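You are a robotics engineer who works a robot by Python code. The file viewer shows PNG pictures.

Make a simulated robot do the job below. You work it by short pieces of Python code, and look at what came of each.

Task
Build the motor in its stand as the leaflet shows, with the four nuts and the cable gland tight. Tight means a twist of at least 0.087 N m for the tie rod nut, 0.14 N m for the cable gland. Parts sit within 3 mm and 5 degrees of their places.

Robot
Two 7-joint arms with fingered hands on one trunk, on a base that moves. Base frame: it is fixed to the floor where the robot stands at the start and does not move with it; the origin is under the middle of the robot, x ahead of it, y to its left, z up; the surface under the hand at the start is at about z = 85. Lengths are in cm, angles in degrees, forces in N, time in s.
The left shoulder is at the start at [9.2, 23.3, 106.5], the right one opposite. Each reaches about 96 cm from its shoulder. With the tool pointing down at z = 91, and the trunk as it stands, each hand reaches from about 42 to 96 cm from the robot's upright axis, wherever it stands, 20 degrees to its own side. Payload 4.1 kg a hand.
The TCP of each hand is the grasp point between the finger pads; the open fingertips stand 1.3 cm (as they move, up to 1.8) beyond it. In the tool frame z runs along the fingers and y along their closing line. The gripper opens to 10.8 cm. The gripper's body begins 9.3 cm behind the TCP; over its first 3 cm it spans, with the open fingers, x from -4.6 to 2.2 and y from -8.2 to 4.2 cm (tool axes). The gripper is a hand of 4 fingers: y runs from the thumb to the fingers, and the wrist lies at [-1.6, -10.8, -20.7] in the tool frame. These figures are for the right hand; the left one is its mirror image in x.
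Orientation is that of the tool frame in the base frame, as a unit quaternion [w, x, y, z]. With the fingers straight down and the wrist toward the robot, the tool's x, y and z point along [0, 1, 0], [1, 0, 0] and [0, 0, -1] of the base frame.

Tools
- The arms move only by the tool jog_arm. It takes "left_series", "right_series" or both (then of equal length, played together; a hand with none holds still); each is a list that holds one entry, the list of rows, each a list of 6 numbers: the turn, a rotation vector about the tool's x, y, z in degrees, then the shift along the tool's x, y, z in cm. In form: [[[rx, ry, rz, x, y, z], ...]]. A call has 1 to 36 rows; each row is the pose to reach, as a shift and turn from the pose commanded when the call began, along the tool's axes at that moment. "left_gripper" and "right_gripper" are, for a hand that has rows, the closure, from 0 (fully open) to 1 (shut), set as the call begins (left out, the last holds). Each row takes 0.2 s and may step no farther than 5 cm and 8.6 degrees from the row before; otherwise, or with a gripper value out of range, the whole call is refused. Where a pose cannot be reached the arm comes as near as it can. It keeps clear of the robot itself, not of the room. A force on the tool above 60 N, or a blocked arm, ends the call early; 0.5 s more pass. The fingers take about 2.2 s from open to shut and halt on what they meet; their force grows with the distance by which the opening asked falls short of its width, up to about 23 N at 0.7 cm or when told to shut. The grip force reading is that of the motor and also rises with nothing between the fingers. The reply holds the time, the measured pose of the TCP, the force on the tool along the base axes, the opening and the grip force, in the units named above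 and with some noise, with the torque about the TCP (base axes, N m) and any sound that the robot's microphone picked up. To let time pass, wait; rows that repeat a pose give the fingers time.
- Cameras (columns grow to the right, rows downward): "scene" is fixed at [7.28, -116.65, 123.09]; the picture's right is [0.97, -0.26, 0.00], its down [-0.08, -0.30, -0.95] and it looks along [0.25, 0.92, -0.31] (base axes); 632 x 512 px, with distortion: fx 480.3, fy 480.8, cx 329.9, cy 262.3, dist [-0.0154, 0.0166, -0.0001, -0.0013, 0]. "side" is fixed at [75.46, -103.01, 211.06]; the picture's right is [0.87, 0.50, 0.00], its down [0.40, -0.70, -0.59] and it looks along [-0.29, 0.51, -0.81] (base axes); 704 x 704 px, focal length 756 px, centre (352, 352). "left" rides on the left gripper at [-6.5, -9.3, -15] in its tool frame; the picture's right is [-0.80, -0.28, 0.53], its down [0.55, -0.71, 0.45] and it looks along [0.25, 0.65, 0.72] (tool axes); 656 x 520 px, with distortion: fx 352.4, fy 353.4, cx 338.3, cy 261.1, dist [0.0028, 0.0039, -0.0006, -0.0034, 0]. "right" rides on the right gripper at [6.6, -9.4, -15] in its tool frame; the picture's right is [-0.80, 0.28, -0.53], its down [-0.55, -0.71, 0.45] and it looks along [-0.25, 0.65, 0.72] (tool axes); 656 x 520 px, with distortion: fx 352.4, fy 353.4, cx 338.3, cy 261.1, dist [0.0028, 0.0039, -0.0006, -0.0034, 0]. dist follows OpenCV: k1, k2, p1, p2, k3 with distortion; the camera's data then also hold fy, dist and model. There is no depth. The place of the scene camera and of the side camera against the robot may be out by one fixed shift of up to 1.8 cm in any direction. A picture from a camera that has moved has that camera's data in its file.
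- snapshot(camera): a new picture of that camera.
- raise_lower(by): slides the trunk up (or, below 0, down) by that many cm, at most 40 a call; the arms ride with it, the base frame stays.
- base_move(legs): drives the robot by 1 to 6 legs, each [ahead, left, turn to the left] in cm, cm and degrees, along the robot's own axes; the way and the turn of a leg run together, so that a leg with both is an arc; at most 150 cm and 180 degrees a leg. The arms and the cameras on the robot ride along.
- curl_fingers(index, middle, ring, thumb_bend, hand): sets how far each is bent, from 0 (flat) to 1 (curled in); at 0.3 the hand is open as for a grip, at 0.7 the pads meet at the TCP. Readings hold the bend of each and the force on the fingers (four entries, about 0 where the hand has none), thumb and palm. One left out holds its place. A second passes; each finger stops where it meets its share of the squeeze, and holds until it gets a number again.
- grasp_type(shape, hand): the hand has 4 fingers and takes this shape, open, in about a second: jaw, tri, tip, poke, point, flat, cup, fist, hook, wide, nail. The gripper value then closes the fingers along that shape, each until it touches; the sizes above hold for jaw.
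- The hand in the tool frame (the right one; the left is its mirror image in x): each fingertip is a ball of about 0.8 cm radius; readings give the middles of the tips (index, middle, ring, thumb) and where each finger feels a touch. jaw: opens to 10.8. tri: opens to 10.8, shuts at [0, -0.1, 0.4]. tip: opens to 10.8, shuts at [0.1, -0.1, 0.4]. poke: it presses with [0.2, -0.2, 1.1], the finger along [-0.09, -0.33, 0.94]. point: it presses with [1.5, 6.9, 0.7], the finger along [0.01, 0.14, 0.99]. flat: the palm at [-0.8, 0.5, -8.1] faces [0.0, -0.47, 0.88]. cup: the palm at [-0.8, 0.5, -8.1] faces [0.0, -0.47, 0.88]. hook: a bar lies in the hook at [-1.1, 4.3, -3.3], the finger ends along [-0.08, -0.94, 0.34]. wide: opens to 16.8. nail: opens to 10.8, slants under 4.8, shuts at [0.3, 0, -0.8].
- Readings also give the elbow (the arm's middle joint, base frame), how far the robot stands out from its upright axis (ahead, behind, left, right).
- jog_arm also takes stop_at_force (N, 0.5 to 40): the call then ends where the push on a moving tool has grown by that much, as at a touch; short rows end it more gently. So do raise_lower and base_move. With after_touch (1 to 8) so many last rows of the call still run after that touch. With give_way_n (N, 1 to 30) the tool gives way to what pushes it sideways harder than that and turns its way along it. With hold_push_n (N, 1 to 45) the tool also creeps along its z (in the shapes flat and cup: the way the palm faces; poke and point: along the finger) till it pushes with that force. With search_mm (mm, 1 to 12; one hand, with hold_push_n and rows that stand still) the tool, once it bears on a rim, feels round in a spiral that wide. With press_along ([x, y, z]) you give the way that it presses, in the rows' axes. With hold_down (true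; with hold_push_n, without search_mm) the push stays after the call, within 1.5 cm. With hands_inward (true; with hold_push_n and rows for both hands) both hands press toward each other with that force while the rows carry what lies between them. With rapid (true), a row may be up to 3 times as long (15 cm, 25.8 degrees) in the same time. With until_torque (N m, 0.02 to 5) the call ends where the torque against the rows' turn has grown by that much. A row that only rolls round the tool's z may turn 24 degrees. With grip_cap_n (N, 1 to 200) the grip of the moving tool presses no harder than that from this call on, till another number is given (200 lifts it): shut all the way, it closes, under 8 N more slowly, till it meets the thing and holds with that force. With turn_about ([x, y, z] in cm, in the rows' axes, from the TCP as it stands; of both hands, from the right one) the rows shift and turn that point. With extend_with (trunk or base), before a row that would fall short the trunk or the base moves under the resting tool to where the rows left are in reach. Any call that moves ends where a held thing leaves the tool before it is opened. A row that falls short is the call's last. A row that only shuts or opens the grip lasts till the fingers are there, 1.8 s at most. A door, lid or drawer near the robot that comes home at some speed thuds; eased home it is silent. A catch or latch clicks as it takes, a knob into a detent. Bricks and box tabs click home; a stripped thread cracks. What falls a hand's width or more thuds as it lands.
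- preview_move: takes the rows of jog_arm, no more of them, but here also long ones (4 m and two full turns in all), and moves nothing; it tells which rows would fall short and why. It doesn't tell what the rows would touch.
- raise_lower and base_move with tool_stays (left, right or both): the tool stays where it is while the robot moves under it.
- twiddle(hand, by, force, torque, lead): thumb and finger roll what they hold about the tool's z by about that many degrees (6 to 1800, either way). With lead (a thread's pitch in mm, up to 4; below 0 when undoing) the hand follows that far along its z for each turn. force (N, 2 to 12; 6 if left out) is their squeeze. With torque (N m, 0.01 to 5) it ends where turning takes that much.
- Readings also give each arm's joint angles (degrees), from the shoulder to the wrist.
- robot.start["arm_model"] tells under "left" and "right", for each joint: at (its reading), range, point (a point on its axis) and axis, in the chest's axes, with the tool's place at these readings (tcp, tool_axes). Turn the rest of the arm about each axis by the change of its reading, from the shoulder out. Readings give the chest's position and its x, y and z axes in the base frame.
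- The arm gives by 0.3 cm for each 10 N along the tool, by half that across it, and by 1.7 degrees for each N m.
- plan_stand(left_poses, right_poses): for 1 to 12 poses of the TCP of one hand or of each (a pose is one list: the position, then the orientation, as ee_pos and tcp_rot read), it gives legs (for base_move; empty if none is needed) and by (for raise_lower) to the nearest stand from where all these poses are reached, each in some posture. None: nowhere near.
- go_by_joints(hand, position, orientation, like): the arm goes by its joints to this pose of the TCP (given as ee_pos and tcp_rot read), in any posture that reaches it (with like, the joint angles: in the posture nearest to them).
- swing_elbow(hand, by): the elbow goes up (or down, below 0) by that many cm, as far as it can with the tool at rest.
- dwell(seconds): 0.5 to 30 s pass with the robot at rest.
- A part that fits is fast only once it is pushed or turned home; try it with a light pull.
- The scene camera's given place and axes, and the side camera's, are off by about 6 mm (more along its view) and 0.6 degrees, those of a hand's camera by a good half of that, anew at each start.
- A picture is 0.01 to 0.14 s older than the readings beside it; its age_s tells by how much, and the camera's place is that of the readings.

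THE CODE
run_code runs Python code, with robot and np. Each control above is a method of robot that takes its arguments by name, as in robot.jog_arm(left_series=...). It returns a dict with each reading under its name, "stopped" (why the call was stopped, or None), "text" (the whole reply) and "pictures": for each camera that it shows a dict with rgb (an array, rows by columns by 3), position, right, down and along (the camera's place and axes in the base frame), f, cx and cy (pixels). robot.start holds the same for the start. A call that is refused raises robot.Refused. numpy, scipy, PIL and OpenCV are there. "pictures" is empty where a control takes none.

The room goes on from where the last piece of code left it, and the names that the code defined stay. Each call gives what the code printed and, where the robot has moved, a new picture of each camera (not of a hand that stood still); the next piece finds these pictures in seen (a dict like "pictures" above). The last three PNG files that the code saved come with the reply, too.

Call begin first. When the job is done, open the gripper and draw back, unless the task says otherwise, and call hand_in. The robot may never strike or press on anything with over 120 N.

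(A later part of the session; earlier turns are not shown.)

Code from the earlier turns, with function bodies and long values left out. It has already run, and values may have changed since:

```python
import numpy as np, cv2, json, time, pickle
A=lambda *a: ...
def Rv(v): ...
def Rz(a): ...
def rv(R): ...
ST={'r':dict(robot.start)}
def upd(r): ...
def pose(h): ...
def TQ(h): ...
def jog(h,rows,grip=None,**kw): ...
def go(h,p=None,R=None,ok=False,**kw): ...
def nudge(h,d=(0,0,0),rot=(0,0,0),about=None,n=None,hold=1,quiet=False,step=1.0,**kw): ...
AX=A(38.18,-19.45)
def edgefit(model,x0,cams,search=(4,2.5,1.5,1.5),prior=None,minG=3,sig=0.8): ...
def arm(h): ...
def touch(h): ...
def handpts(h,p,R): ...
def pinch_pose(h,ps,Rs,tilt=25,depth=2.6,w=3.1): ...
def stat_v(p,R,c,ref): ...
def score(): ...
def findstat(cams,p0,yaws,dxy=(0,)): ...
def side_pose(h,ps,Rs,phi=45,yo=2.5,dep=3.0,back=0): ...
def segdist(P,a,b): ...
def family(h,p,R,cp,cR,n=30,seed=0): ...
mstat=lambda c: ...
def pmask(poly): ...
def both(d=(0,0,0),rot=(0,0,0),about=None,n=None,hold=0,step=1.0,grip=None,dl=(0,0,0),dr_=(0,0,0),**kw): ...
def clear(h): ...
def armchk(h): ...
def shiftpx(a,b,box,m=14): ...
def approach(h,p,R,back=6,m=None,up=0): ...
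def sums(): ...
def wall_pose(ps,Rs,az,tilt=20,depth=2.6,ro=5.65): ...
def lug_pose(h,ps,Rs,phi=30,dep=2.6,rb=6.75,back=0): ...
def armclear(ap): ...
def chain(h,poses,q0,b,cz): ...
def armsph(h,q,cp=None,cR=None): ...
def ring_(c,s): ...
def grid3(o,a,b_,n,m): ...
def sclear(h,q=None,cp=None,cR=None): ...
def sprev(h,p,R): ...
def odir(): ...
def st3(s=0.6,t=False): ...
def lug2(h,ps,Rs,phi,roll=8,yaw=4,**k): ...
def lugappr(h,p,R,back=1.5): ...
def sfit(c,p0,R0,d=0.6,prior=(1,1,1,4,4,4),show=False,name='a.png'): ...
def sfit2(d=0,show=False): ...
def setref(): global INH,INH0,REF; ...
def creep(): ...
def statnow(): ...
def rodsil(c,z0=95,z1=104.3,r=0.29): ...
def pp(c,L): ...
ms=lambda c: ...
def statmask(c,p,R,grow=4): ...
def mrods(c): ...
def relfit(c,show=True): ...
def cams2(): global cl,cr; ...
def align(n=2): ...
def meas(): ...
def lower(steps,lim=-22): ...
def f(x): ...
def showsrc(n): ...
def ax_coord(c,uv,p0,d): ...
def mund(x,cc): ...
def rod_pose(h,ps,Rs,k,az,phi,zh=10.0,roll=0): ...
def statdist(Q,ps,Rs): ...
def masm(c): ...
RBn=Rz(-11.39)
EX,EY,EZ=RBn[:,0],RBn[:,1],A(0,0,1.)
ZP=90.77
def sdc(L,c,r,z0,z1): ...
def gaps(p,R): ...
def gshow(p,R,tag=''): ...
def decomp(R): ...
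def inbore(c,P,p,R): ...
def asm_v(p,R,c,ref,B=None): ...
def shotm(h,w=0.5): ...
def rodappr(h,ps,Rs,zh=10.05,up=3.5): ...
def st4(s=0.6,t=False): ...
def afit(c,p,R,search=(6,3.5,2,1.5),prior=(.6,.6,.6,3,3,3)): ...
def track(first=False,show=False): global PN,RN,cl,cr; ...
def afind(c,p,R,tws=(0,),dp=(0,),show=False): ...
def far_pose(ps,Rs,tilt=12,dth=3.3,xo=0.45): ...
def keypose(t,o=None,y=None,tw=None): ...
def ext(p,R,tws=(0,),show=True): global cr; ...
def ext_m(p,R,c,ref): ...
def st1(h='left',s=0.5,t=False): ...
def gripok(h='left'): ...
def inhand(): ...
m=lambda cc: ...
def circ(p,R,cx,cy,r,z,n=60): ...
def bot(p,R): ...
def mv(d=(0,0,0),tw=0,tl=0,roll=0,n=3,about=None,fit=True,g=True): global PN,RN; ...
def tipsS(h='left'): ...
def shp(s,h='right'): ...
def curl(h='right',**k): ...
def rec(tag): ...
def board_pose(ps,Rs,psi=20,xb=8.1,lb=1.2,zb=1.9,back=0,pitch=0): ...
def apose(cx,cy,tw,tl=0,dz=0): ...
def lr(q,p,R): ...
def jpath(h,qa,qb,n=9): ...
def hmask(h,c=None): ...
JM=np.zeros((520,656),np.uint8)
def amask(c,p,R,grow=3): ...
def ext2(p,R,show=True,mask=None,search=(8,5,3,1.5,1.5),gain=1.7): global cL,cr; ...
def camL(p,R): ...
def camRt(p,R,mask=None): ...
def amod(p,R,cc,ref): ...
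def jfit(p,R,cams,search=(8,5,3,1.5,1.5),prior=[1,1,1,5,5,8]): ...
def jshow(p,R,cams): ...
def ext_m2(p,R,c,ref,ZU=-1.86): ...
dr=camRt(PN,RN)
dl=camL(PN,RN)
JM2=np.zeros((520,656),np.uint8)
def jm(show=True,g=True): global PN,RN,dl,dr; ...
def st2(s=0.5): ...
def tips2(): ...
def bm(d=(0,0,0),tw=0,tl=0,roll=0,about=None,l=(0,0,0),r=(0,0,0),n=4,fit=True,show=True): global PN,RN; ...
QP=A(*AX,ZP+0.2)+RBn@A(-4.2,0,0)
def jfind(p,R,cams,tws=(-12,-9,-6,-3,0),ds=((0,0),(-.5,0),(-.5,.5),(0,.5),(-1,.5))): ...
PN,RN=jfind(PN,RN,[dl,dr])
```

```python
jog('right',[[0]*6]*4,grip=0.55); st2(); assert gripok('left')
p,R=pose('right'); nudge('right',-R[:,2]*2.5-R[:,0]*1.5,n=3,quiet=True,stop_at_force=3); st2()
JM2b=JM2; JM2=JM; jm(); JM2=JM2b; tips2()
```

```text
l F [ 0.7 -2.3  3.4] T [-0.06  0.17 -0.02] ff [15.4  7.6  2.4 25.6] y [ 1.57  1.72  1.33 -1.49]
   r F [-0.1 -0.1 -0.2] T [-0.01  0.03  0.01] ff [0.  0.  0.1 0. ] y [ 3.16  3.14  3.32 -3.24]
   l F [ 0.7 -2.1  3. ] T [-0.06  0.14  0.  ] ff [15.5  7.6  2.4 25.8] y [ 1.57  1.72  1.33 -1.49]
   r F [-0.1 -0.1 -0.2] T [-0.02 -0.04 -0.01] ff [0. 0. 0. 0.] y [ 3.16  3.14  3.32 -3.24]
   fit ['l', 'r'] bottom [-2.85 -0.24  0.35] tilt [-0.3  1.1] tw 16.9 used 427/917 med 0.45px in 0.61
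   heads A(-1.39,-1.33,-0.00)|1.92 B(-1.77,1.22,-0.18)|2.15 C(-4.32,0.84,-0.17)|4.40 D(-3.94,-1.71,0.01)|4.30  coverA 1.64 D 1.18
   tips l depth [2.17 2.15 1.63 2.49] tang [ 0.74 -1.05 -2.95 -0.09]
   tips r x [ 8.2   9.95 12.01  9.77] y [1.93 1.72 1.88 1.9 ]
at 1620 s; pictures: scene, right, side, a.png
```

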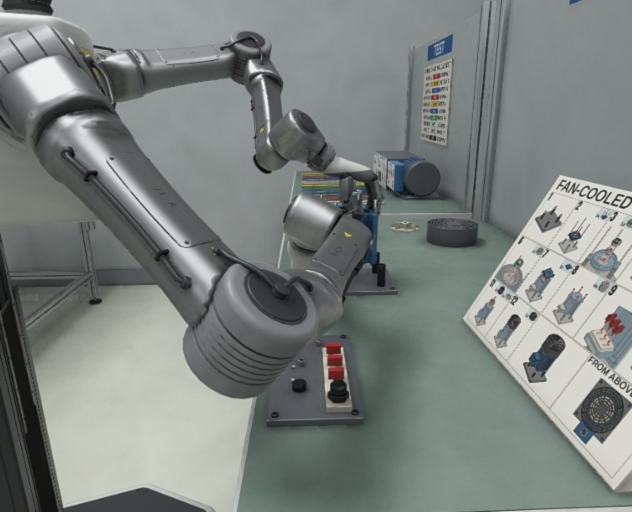

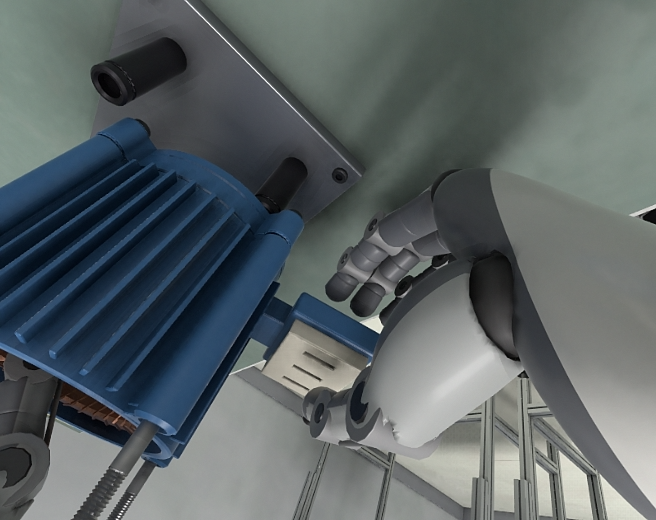

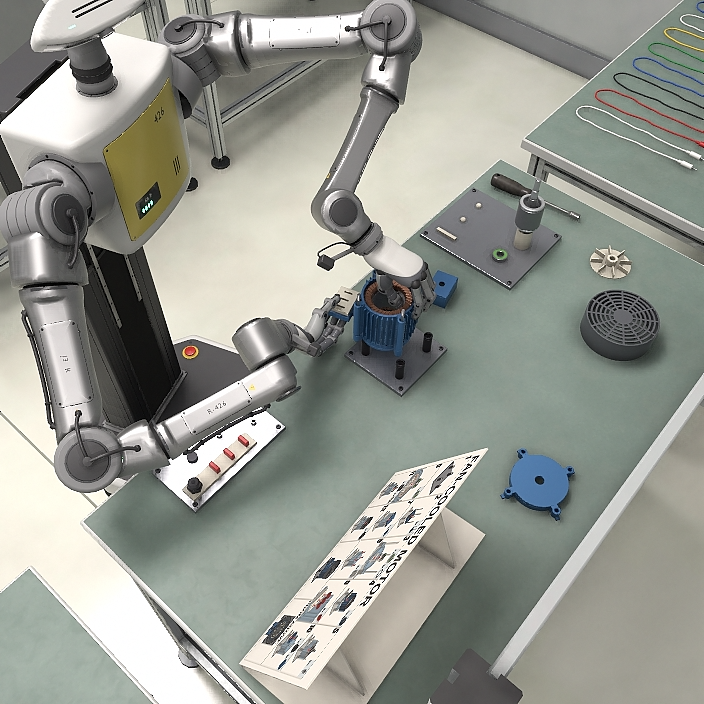

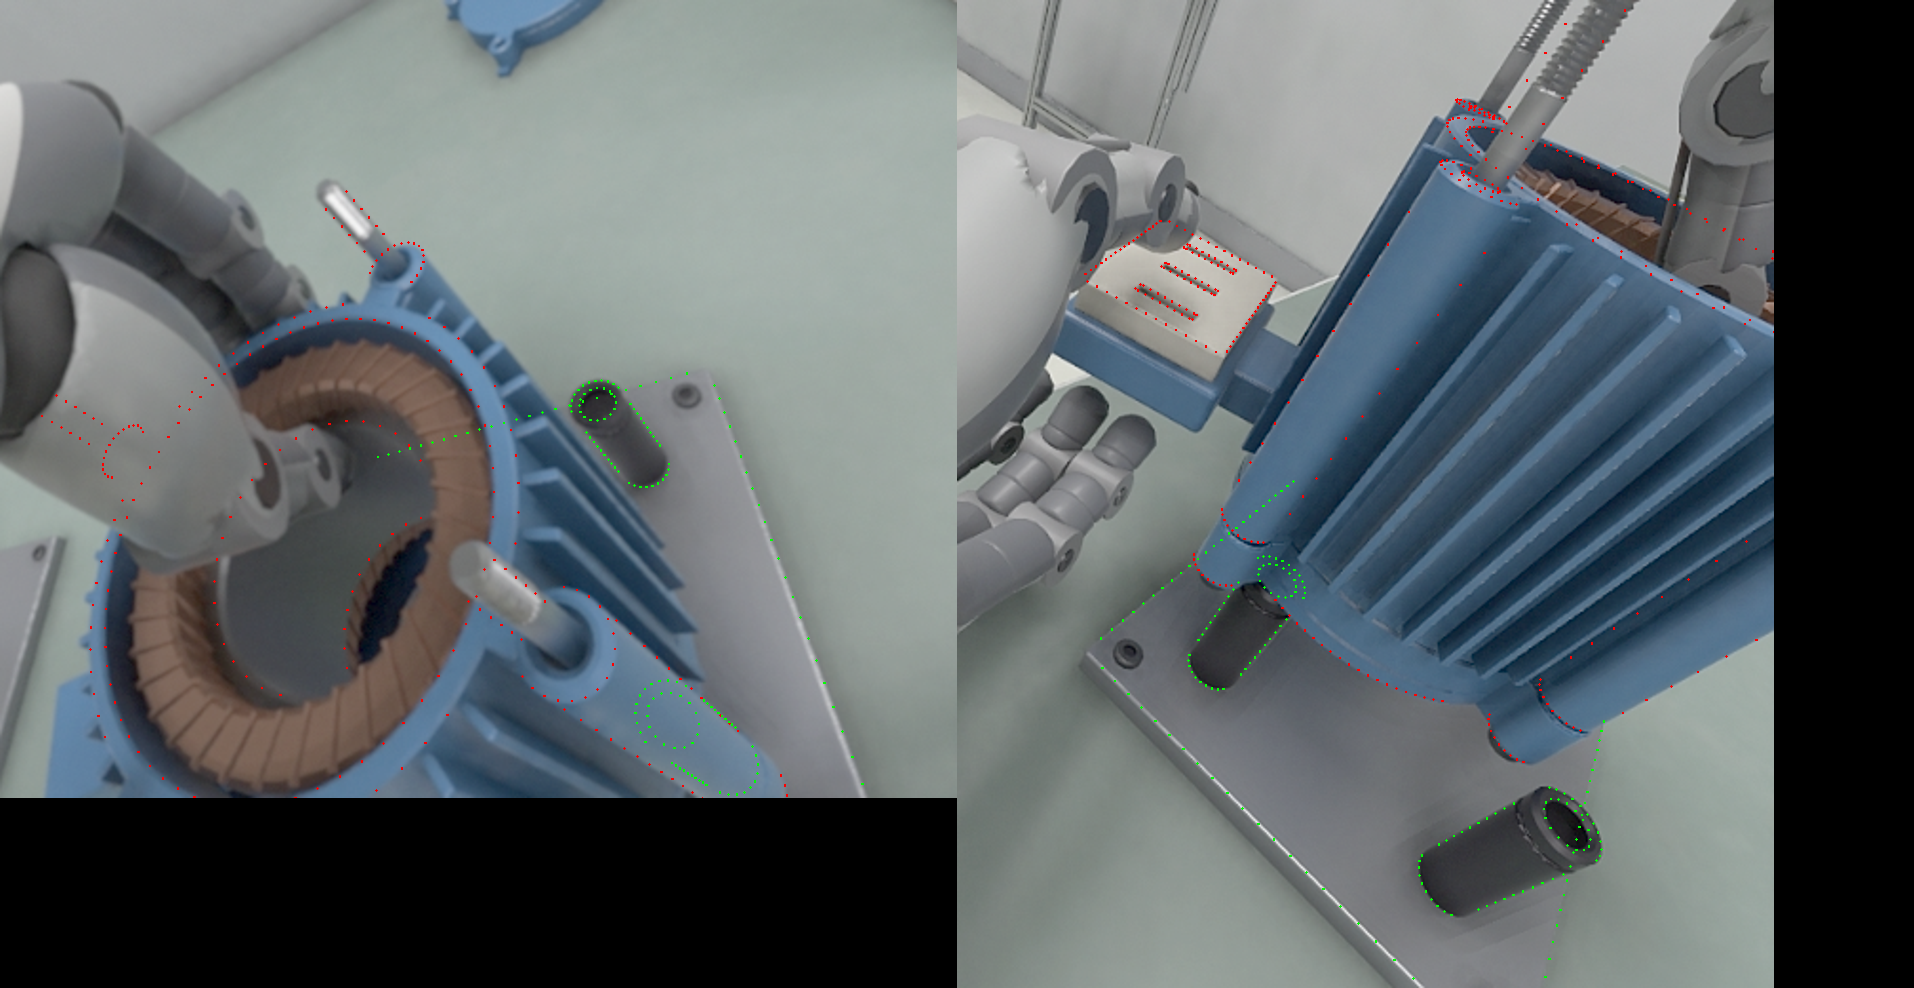

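```python
p,R=pose('right'); nudge('right',-R[:,2]*3.5,n=3,quiet=True,stop_at_force=3)
shp('tri'); jog('right',[[0]*6]*4,grip=0.55); print(ST['r']['right_fingertips'])
p,R=board_pose(PN,RN,10,lb=1.15,xb=9.0,back=5); go('right',p,R,stop_at_force=2.5,step=1.5,quiet=True)
p,R=board_pose(PN,RN,10,lb=1.15,xb=9.0); go('right',p,R,stop_at_force=2.5,step=1.5); st2()
JM2=JM; jm(); JM2=JM2b; tips2(); S=(A(ST['r']['right_fingertips'])@dr['tR'].T+dr['tp']-PN)@RN; print(S.round(2))
```

```text
[[0.9, 3.18, 0.5], [-0.88, 3.22, 0.48], [-2.64, -0.83, -5.92], [-0.35, -3.14, 0.31]]
[r] t=1629 p=[ 26.21 -19.17  94.94] yaw=-172.8 tilt=89.7 F=[0.4 0.  0.5] T=[-0.03  0.02 -0.02] w=4.7 g=0.1 ff=[0.0, 0.0, 0.0, 0.0, 0.0, 0.1]  
   l F [ 0.8 -2.   2.9] T [-0.03  0.19  0.02] ff [15.8  7.8  2.8 26.1] y [ 1.62  1.72  1.3  -1.49]
   r F [0.2 0.1 0.2] T [ 0.03 -0.03 -0.04] ff [0.1 0.  0.  0.1] y [ 3.18  3.22 -0.83 -3.14]
   fit ['l', 'r'] bottom [-2.81 -0.2   0.35] tilt [-0.1  1.1] tw 16.9 used 411/917 med 0.41px in 0.59
   heads A(-1.36,-1.29,-0.02)|1.87 B(-1.73,1.25,-0.18)|2.13 C(-4.27,0.88,-0.15)|4.36 D(-3.90,-1.66,0.01)|4.24  coverA 1.59 D 1.20
   tips l depth [2.11 2.17 1.67 2.5 ] tang [ 0.81 -1.06 -2.88 -0.1 ]
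   tips r x [ 8.09  9.85 12.65  9.29] y [-1.13 -1.42  4.56 -1.19]
[[ 8.09 -1.13 -1.19]
 [ 9.85 -1.42 -1.22]
 [12.65  4.56  2.89]
 [ 9.29 -1.19  5.14]]
at 1629 s; pictures: scene, right, side, a.png
```

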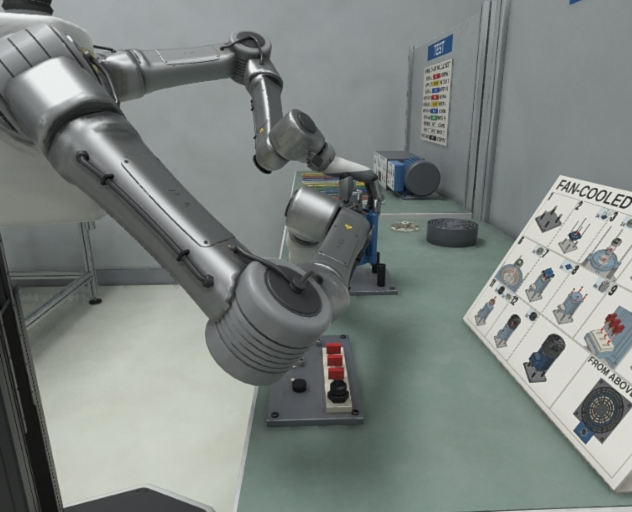

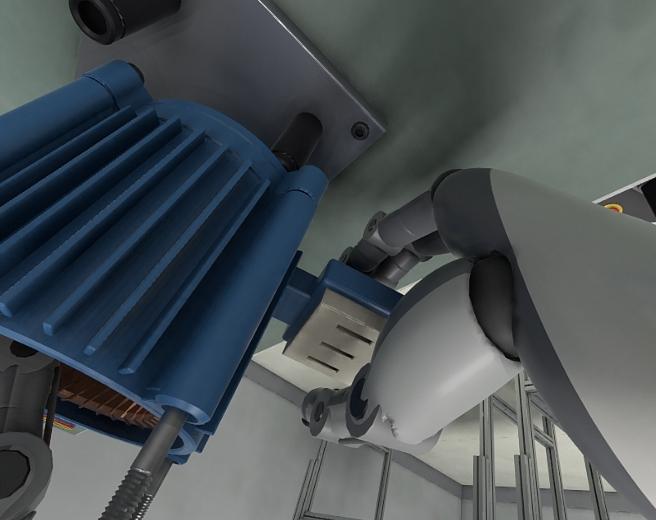

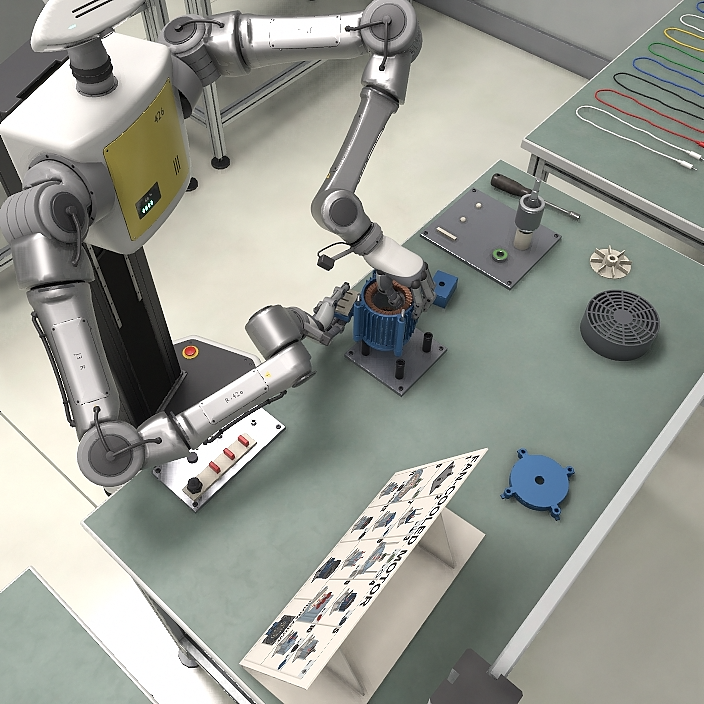

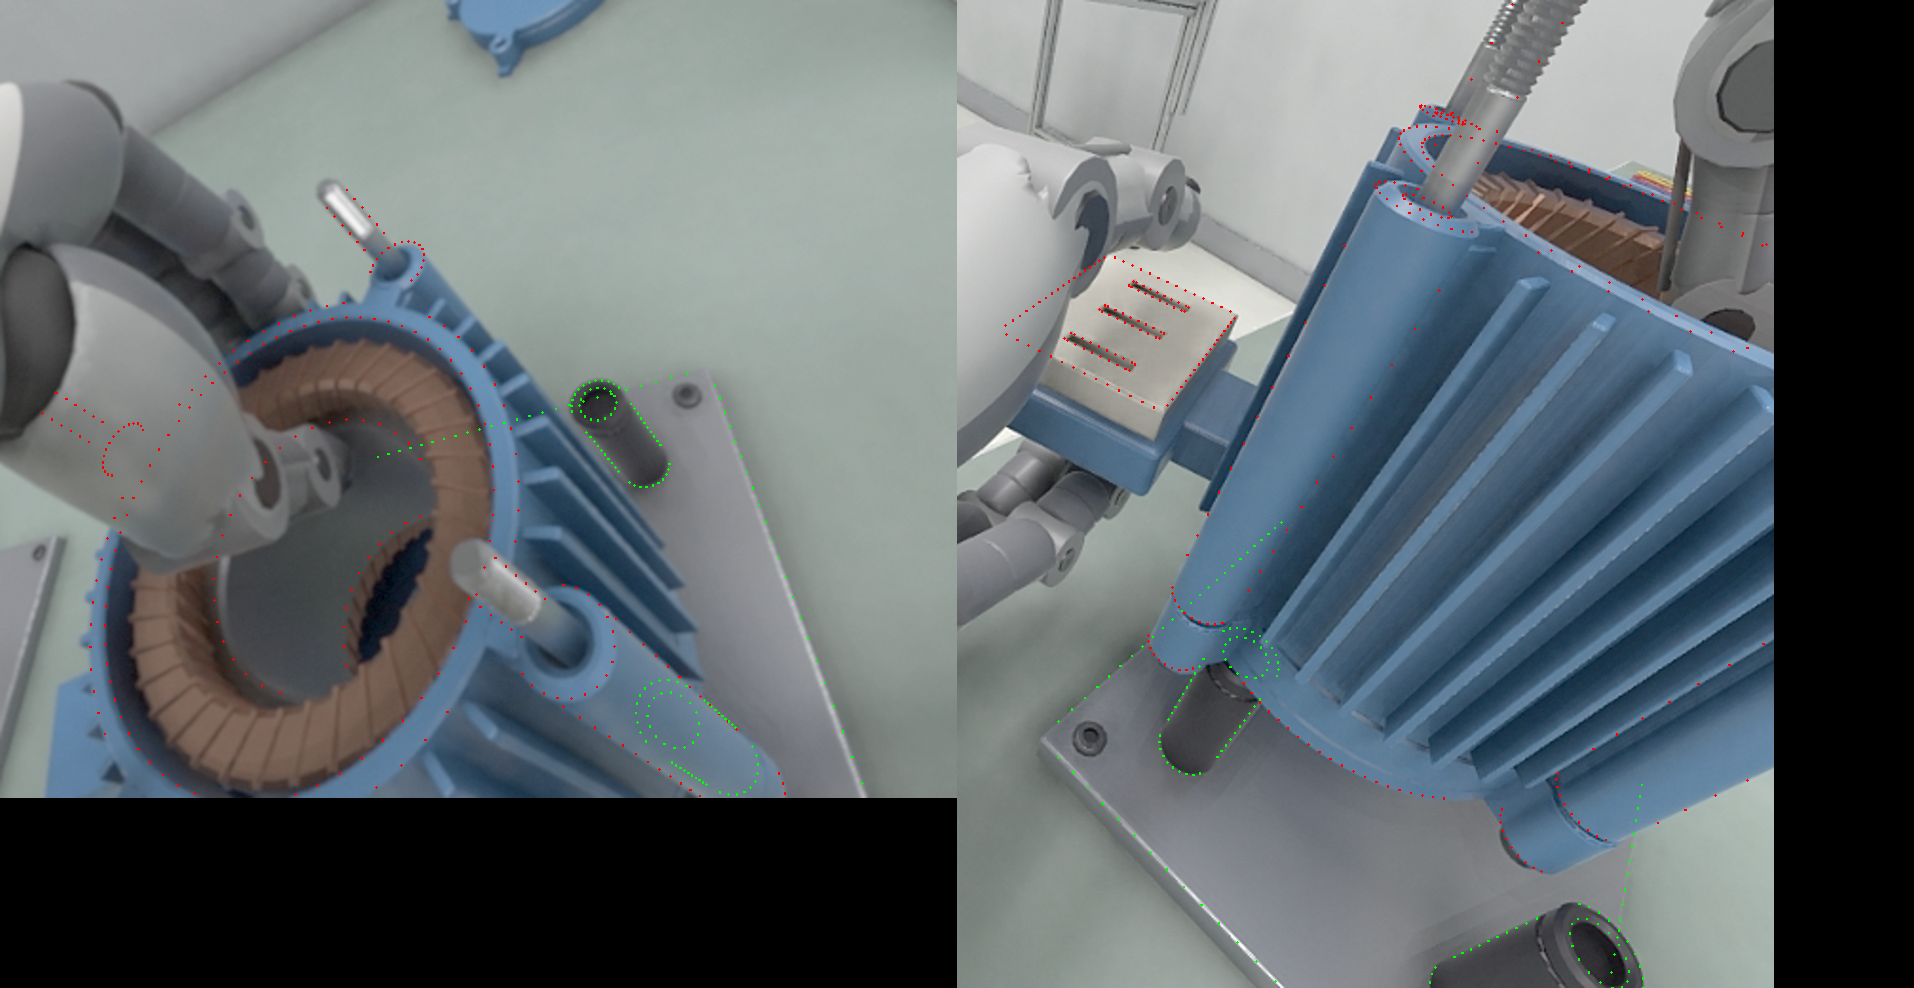

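```python
nudge('right',RN[:,0]*-0.1+A(0,0,-0.08),n=1,quiet=True)
jog('right',[[0]*6]*2,grip=0.68,grip_cap_n=5)
jog('right',[[0]*6]*6,grip=1.0,grip_cap_n=6); st2()
jog('right',[[0]*6]*4,grip=1.0,grip_cap_n=14); st2(); touch('right')
def gripok(h='left'):
    ff=A(ST['r'][h+'_finger forces']); return ff[:3].sum()>(8 if h=='left' else 4) and ff[4]>(4 if h=='left' else 0.5) and not ST['r']['stopped']
QP=A(*AX,ZP+0.2)+RBn@A(-3.6,0,0)
bm(tl=-1.1,about=QP,l=(0,0.04,0))
```

```text
l F [ 2.  -2.   2.7] T [-0.04  0.16  0.02] ff [16.7  8.4  2.9 26.7] y [ 1.62  1.72  1.3  -1.49]
   r F [-0.5  0.3 -0. ] T [ 0.02  0.01 -0.03] ff [3.4 3.  0.  5. ] y [ 1.84  1.82 -0.4  -1.64]
   l F [ 1.7 -2.   2.5] T [-0.05  0.18  0.04] ff [16.8  8.4  2.7 26.4] y [ 1.62  1.72  1.3  -1.49]
   r F [-0.8  0.1 -0.1] T [-0.03  0.    0.01] ff [ 7.2  6.3  0.  12. ] y [ 1.68  1.82 -0.4  -1.59]
  touch [' [[0.92, 1.14, 0.5], [-0.96, 1.23, 0.39], -, [-0.02, -1.08, 0.31]]'] tips [[0.91, 1.68, 0.46], [0.06, -1.59, 0.35]]
   l F [ 1.1 -0.1  3.4] T [-0.04  0.14 -0.03] ff [14.1  7.6  3.  24.4] y [ 1.6   1.82  1.36 -1.47]
   r F [ 2.4 -1.8 -0.4] T [-0.08  0.01 -0.01] ff [ 5.8  5.9  0.  11.4] y [ 1.38  1.51 -0.4  -1.37]
   fit ['l', 'r'] bottom [-2.9  -0.06  0.4 ] tilt [0.1 0.2] tw 16.6 used 269/917 med 0.74px in 0.43
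   heads A(-1.47,-1.13,-0.03)|1.85 B(-1.83,1.37,-0.05)|2.29 C(-4.33,1.01,-0.02)|4.45 D(-3.97,-1.49,-0.01)|4.24  coverA 1.49 D 1.37
   tips l depth [2.04 1.97 1.61 2.54] tang [ 1.01 -1.11 -2.78 -0.03]
   tips r x [ 8.    9.79 12.74  8.78] y [-0.92 -1.06  5.82 -0.89]
at 1639 s; pictures: scene, right, side, a.png
```

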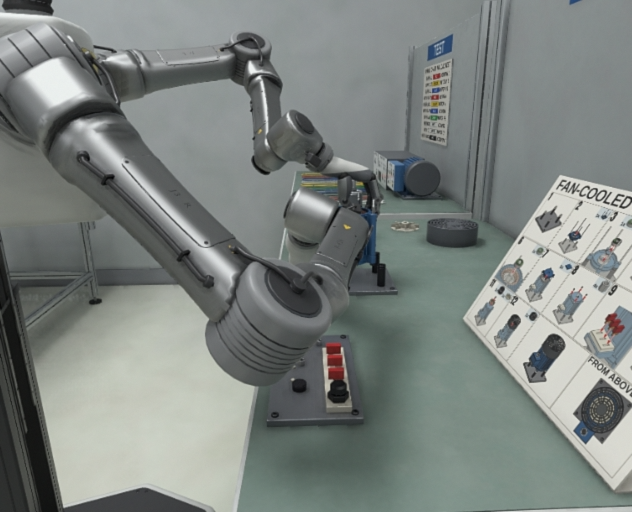

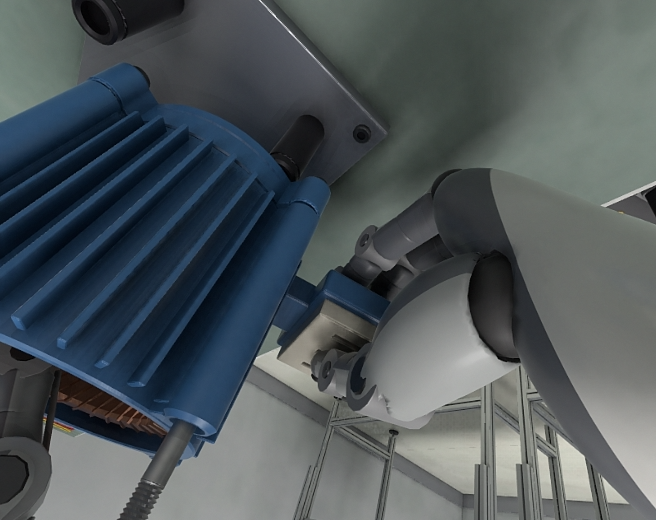

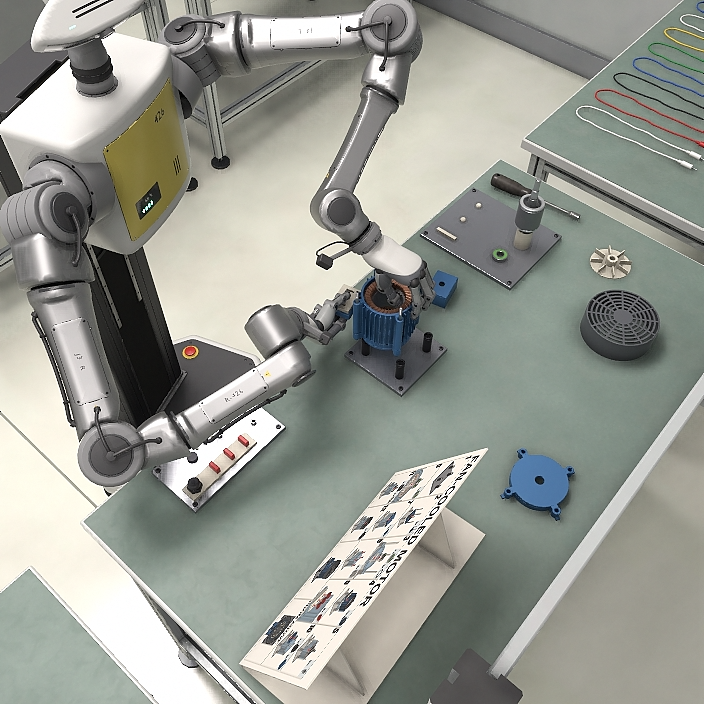

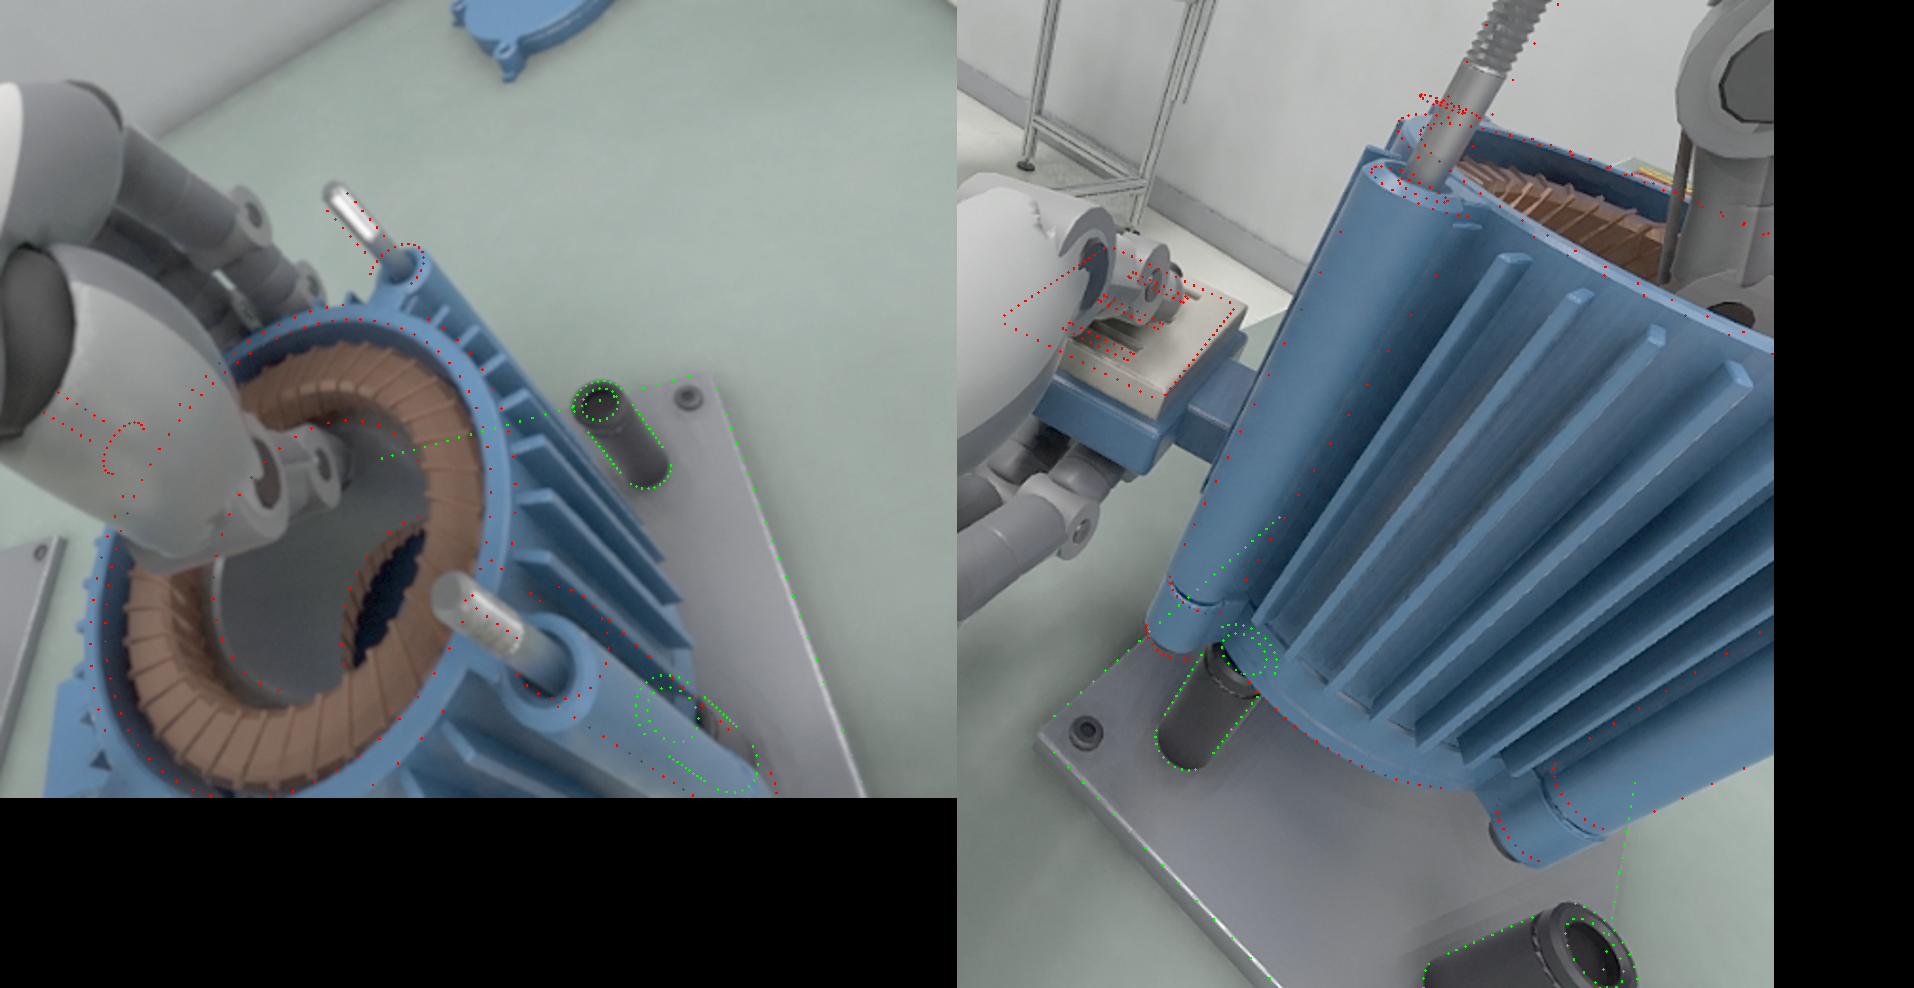

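```python
st2(); touch('right'); PN,RN=jfind(PN,RN,[dl,dr],tws=(-6,-4,-2,0),ds=((0,0),(0,.3),(0,.6))); jm(); tips2()
```

```text
l F [ 0.8 -1.   3.6] T [-0.05  0.13 -0.03] ff [14.1  7.6  3.2 24.4] y [ 1.6   1.82  1.36 -1.47]
   r F [ 2.  -1.9 -0.1] T [-0.05 -0.02  0.  ] ff [ 6.   5.7  0.  11.5] y [ 1.38  1.51 -0.4  -1.37]
  touch [' [[0.91, 1.2, 0.41], [-0.55, 1.11, 0.9], -, [0.1, -1.09, 0.26]]'] tips [[0.86, 1.38, 0.41], [0.07, -1.37, 0.21]]
[(176, [-2.88, -0.04, 0.36], np.float64(13.5)), (168, [-2.88, -0.09, 0.39], np.float64(13.4)), (166, [-2.85, -0.1, 0.4], np.float64(13.0)), (164, [-2.89, -0.07, 0.39], np.float64(13.5))]
   fit ['l', 'r'] bottom [-2.88 -0.04  0.36] tilt [-0.2 -0. ] tw 13.5 used 325/916 med 0.55px in 0.54
   heads A(-1.75,-0.94,-0.05)|1.99 B(-1.99,1.10,-0.06)|2.27 C(-4.02,0.86,-0.10)|4.11 D(-3.78,-1.18,-0.09)|3.96  coverA 1.46 D 1.39
   tips l depth [2.01 1.93 1.55 2.5 ] tang [ 0.77 -1.35 -2.98 -0.1 ]
   tips r x [ 8.06  9.85 12.42  8.84] y [-0.44 -0.48  6.56 -0.34]
at 1640 s; pictures: scene, side, a.png
```

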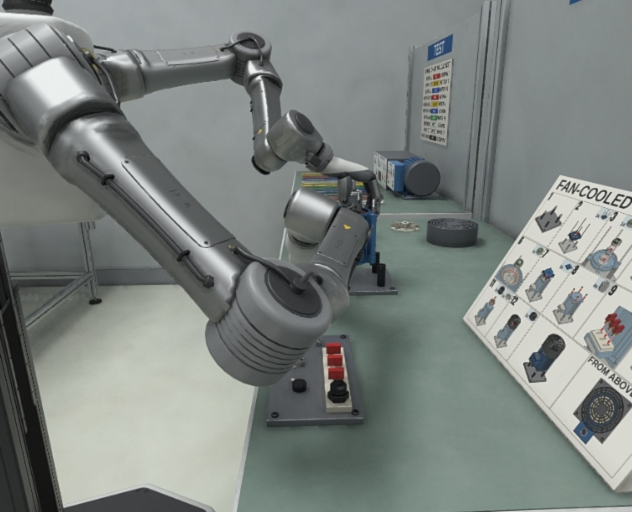

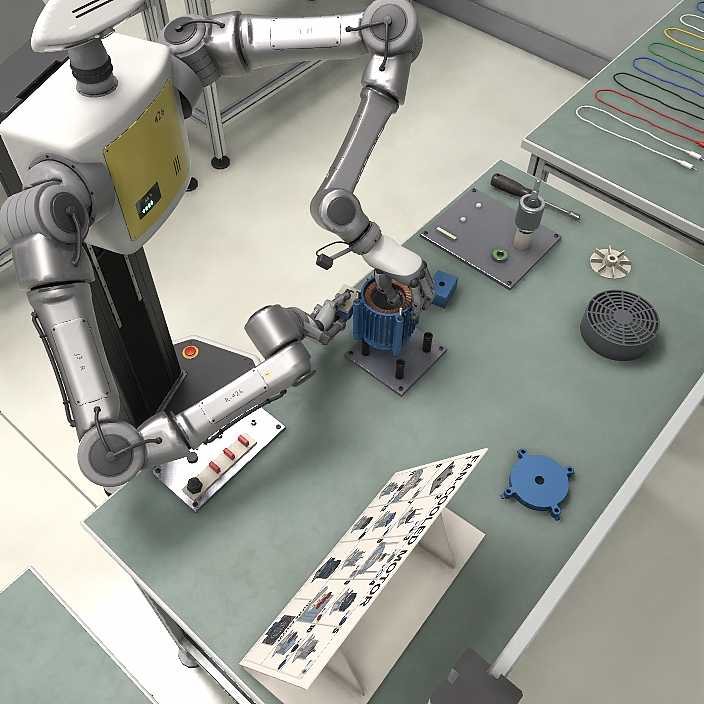

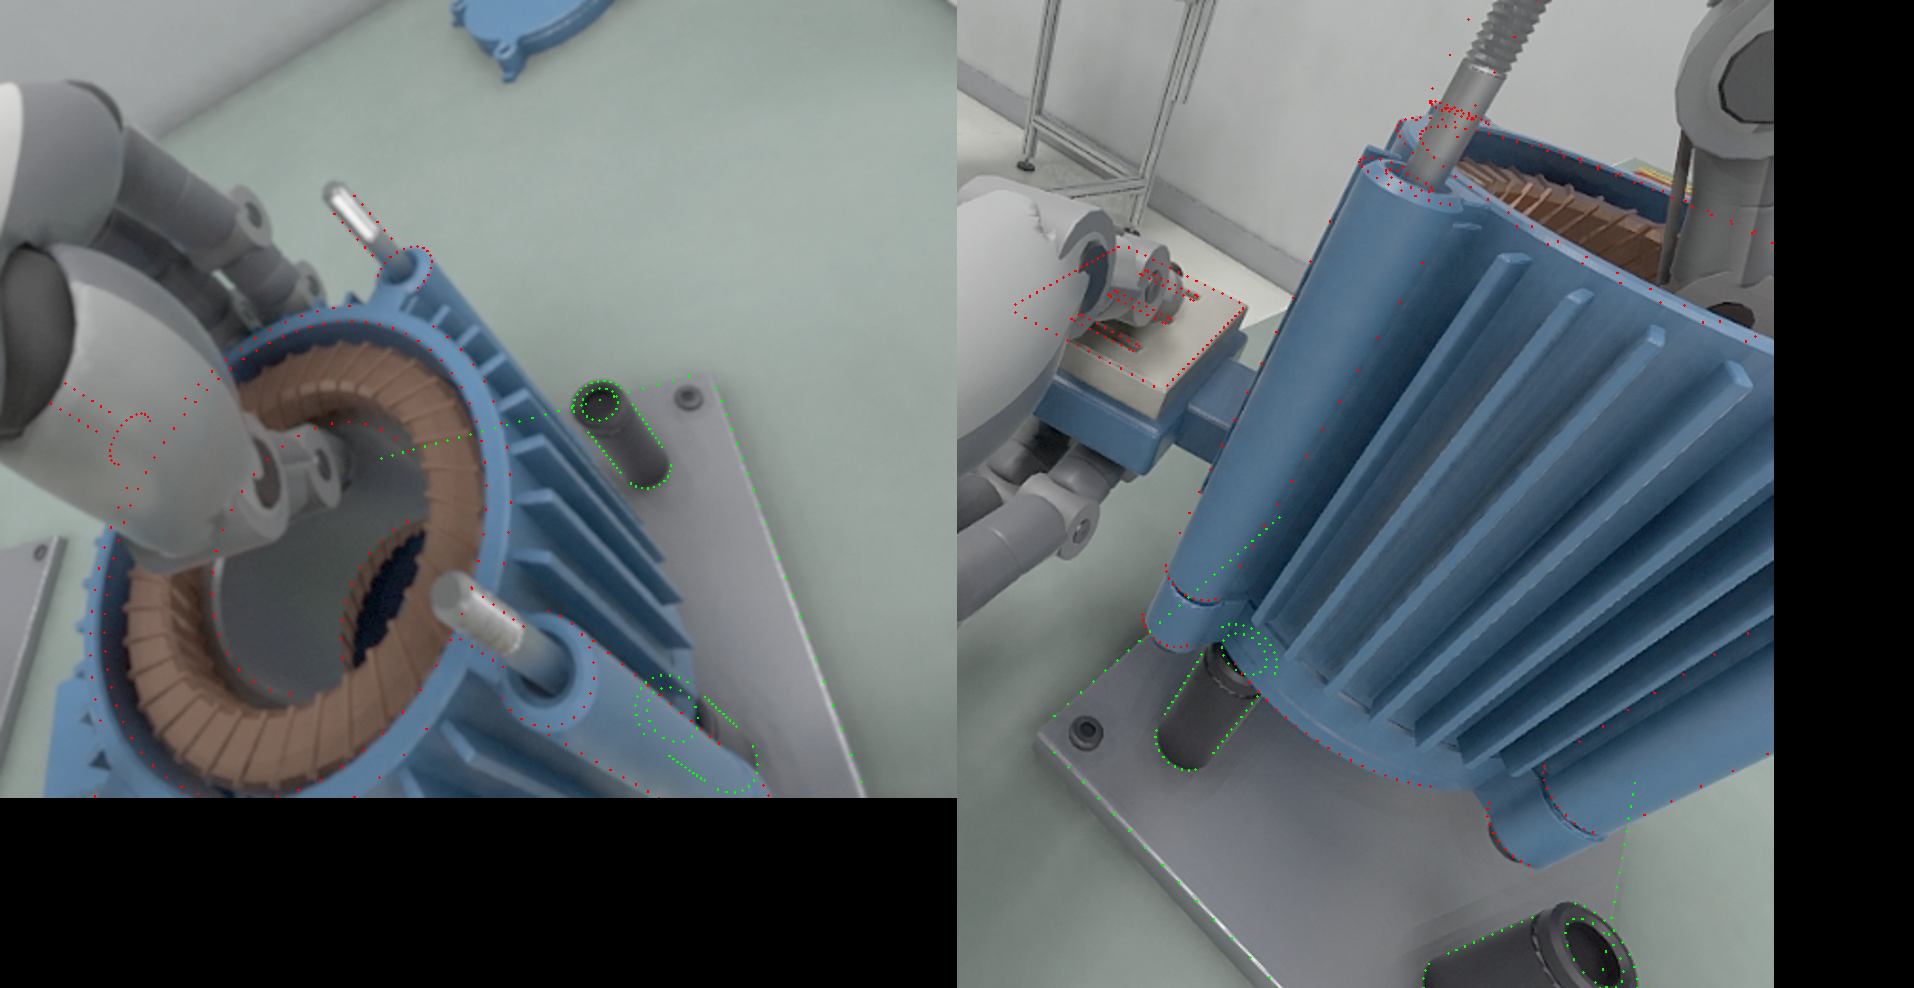

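```python
jog('left',[[0]*6]*4,grip=1.0,grip_cap_n=8); st2()
jog('left',[[0]*6]*4,grip=0.58); st2(); assert gripok('right')
jm(show=False); tips2()
p,R=far_pose(PN,RN,tilt=10,dth=3.5,xo=0.35); p0,R0=pose('left'); print((p-p0)@RBn,rv(R@R0.T)@RBn); print(statdist(handpts('left',p,R)[::3],PN,RN))
```

```text
l F [ 1.4 -1.   3.4] T [-0.06  0.07 -0.04] ff [ 6.6  4.   1.4 10.6] y [ 1.7   1.81  1.44 -1.52]
   r F [ 2.3 -1.4  0.1] T [-0.07  0.04  0.04] ff [ 6.   5.7  0.  11.4] y [ 1.38  1.51 -0.4  -1.37]
   l F [0.  0.1 0.1] T [-0.01 -0.02  0.  ] ff [0.1 0.1 0.1 0.1] y [ 2.97  3.09  3.13 -3.14]
   r F [ 1.1 -1.8 -0.1] T [-0.09  0.04 -0.01] ff [ 5.9  6.3  0.  11.8] y [ 1.38  1.53 -0.4  -1.37]
   fit ['l', 'r'] bottom [-2.94 -0.02  0.36] tilt [-0.2  0.2] tw 13.6 used 314/916 med 0.48px in 0.57
   heads A(-1.79,-0.93,-0.04)|2.02 B(-2.04,1.13,-0.08)|2.33 C(-4.10,0.89,-0.10)|4.20 D(-3.85,-1.17,-0.06)|4.02  coverA 1.46 D 1.42
   tips l depth [1.84 1.76 1.29 2.98] tang [ 0.59 -1.32 -3.21 -0.31]
   tips r x [ 8.03  9.8  12.42  8.81] y [-0.48 -0.6   6.51 -0.39]
[ 0.12 -0.54 -0.8 ] [-1.63  2.94 -3.54]
(0.0, {'D': 3.9, 'A': 3.3, 'B': 2.3, 'C': 0.5})
at 1644 s; pictures: scene, left, side
```

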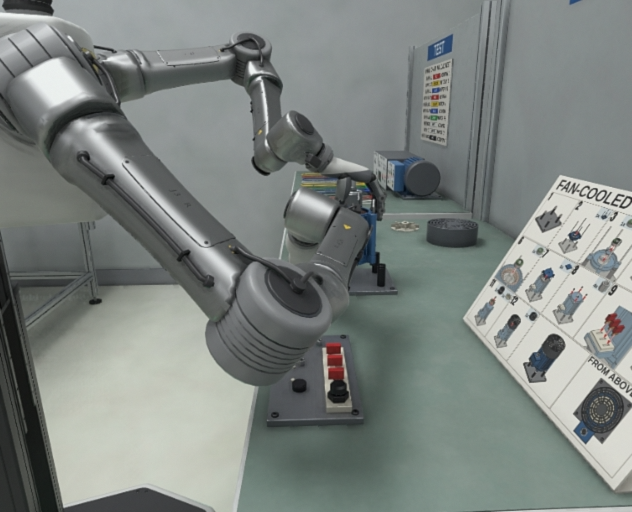

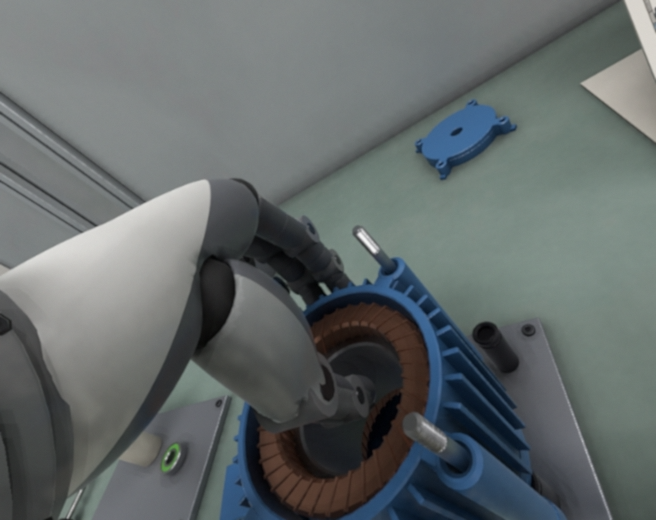

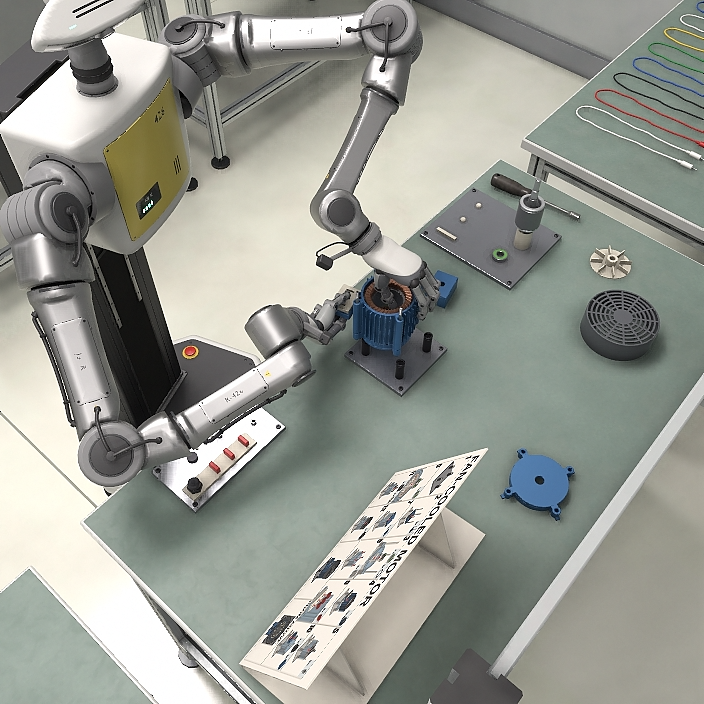

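```python
p,R=far_pose(PN,RN,tilt=10,dth=3.5,xo=0.35); p=p+(pose('left')[0]-dl['tp'])*0.5
go('left',p,R,stop_at_force=3,step=0.4); st2()
jog('left',[[0]*6]*6,grip=1.0,grip_cap_n=6); st2(); touch('left')
jog('left',[[0]*6]*4,grip=1.0,grip_cap_n=200); st2(); touch('left'); jm(); tips2()
```

```text
[l] t=1645 p=[ 39.54 -19.03  98.75] yaw=2.3 tilt=10.2 F=[0.6 0.2 0.1] T=[0.02 0.02 0.01] w=4.4 g=0.1 ff=[0.0, 0.0, 0.1, 0.0, 0.0, 0.1]  
   l F [-0.1  0.6  0.4] T [ 0.   -0.02  0.01] ff [0. 0. 0. 0.] y [ 2.97  3.09  3.13 -3.14]
   r F [ 1.9 -1.3 -0. ] T [-0.1   0.02 -0.01] ff [ 5.7  6.3  0.  11.8] y [ 1.38  1.53 -0.4  -1.37]
   l F [4.2 1.8 0.9] T [ 0.02  0.   -0.03] ff [4.5 2.7 2.  5. ] y [ 1.84  2.01  1.59 -2.19]
   r F [ 1.4 -1.7  0.4] T [-0.03 -0.01 -0.04] ff [ 5.6  6.4  0.  11.2] y [ 1.38  1.52 -0.4  -1.37]
  touch [' [[-0.83, 1.31, 0.43], [0.89, 1.4, 0.39], [2.51, 1.1, 0.04], [0.02, -1.5, 0.39]]'] tips [[-0.87, 1.84, 0.51], [0.03, -2.19, 0.33]]
   l F [3.1 2.1 0.5] T [ 0.02  0.02 -0.18] ff [13.   7.8  3.6 20.9] y [ 1.84  1.88  1.59 -1.96]
   r F [ 1.1 -1.9  0. ] T [-0.07 -0.02  0.01] ff [ 5.7  6.4  0.  11.3] y [ 1.38  1.52 -0.4  -1.37]
  touch [' [[-0.8, 1.34, 0.36], [0.87, 1.35, 0.42], [2.63, 1.17, -0.01], [0.02, -1.49, 0.41]]'] tips [[-0.87, 1.84, 0.51], [0.1, -1.96, 0.27]]
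   fit ['l', 'r'] bottom [-2.9  -0.05  0.39] tilt [-0.  -0.2] tw 13.5 used 339/918 med 0.58px in 0.51
   heads A(-1.76,-0.95,-0.05)|2.00 B(-2.00,1.09,-0.02)|2.28 C(-4.04,0.85,-0.03)|4.13 D(-3.80,-1.19,-0.06)|3.98  coverA 1.48 D 1.38
   tips l depth [3.1  3.05 2.67 3.52] tang [ 1.14 -0.77 -2.52  0.15]
   tips r x [ 8.03  9.86 12.4   8.8 ] y [-0.47 -0.51  6.53 -0.38]
at 1650 s; pictures: scene, right, left, side, a.png
```

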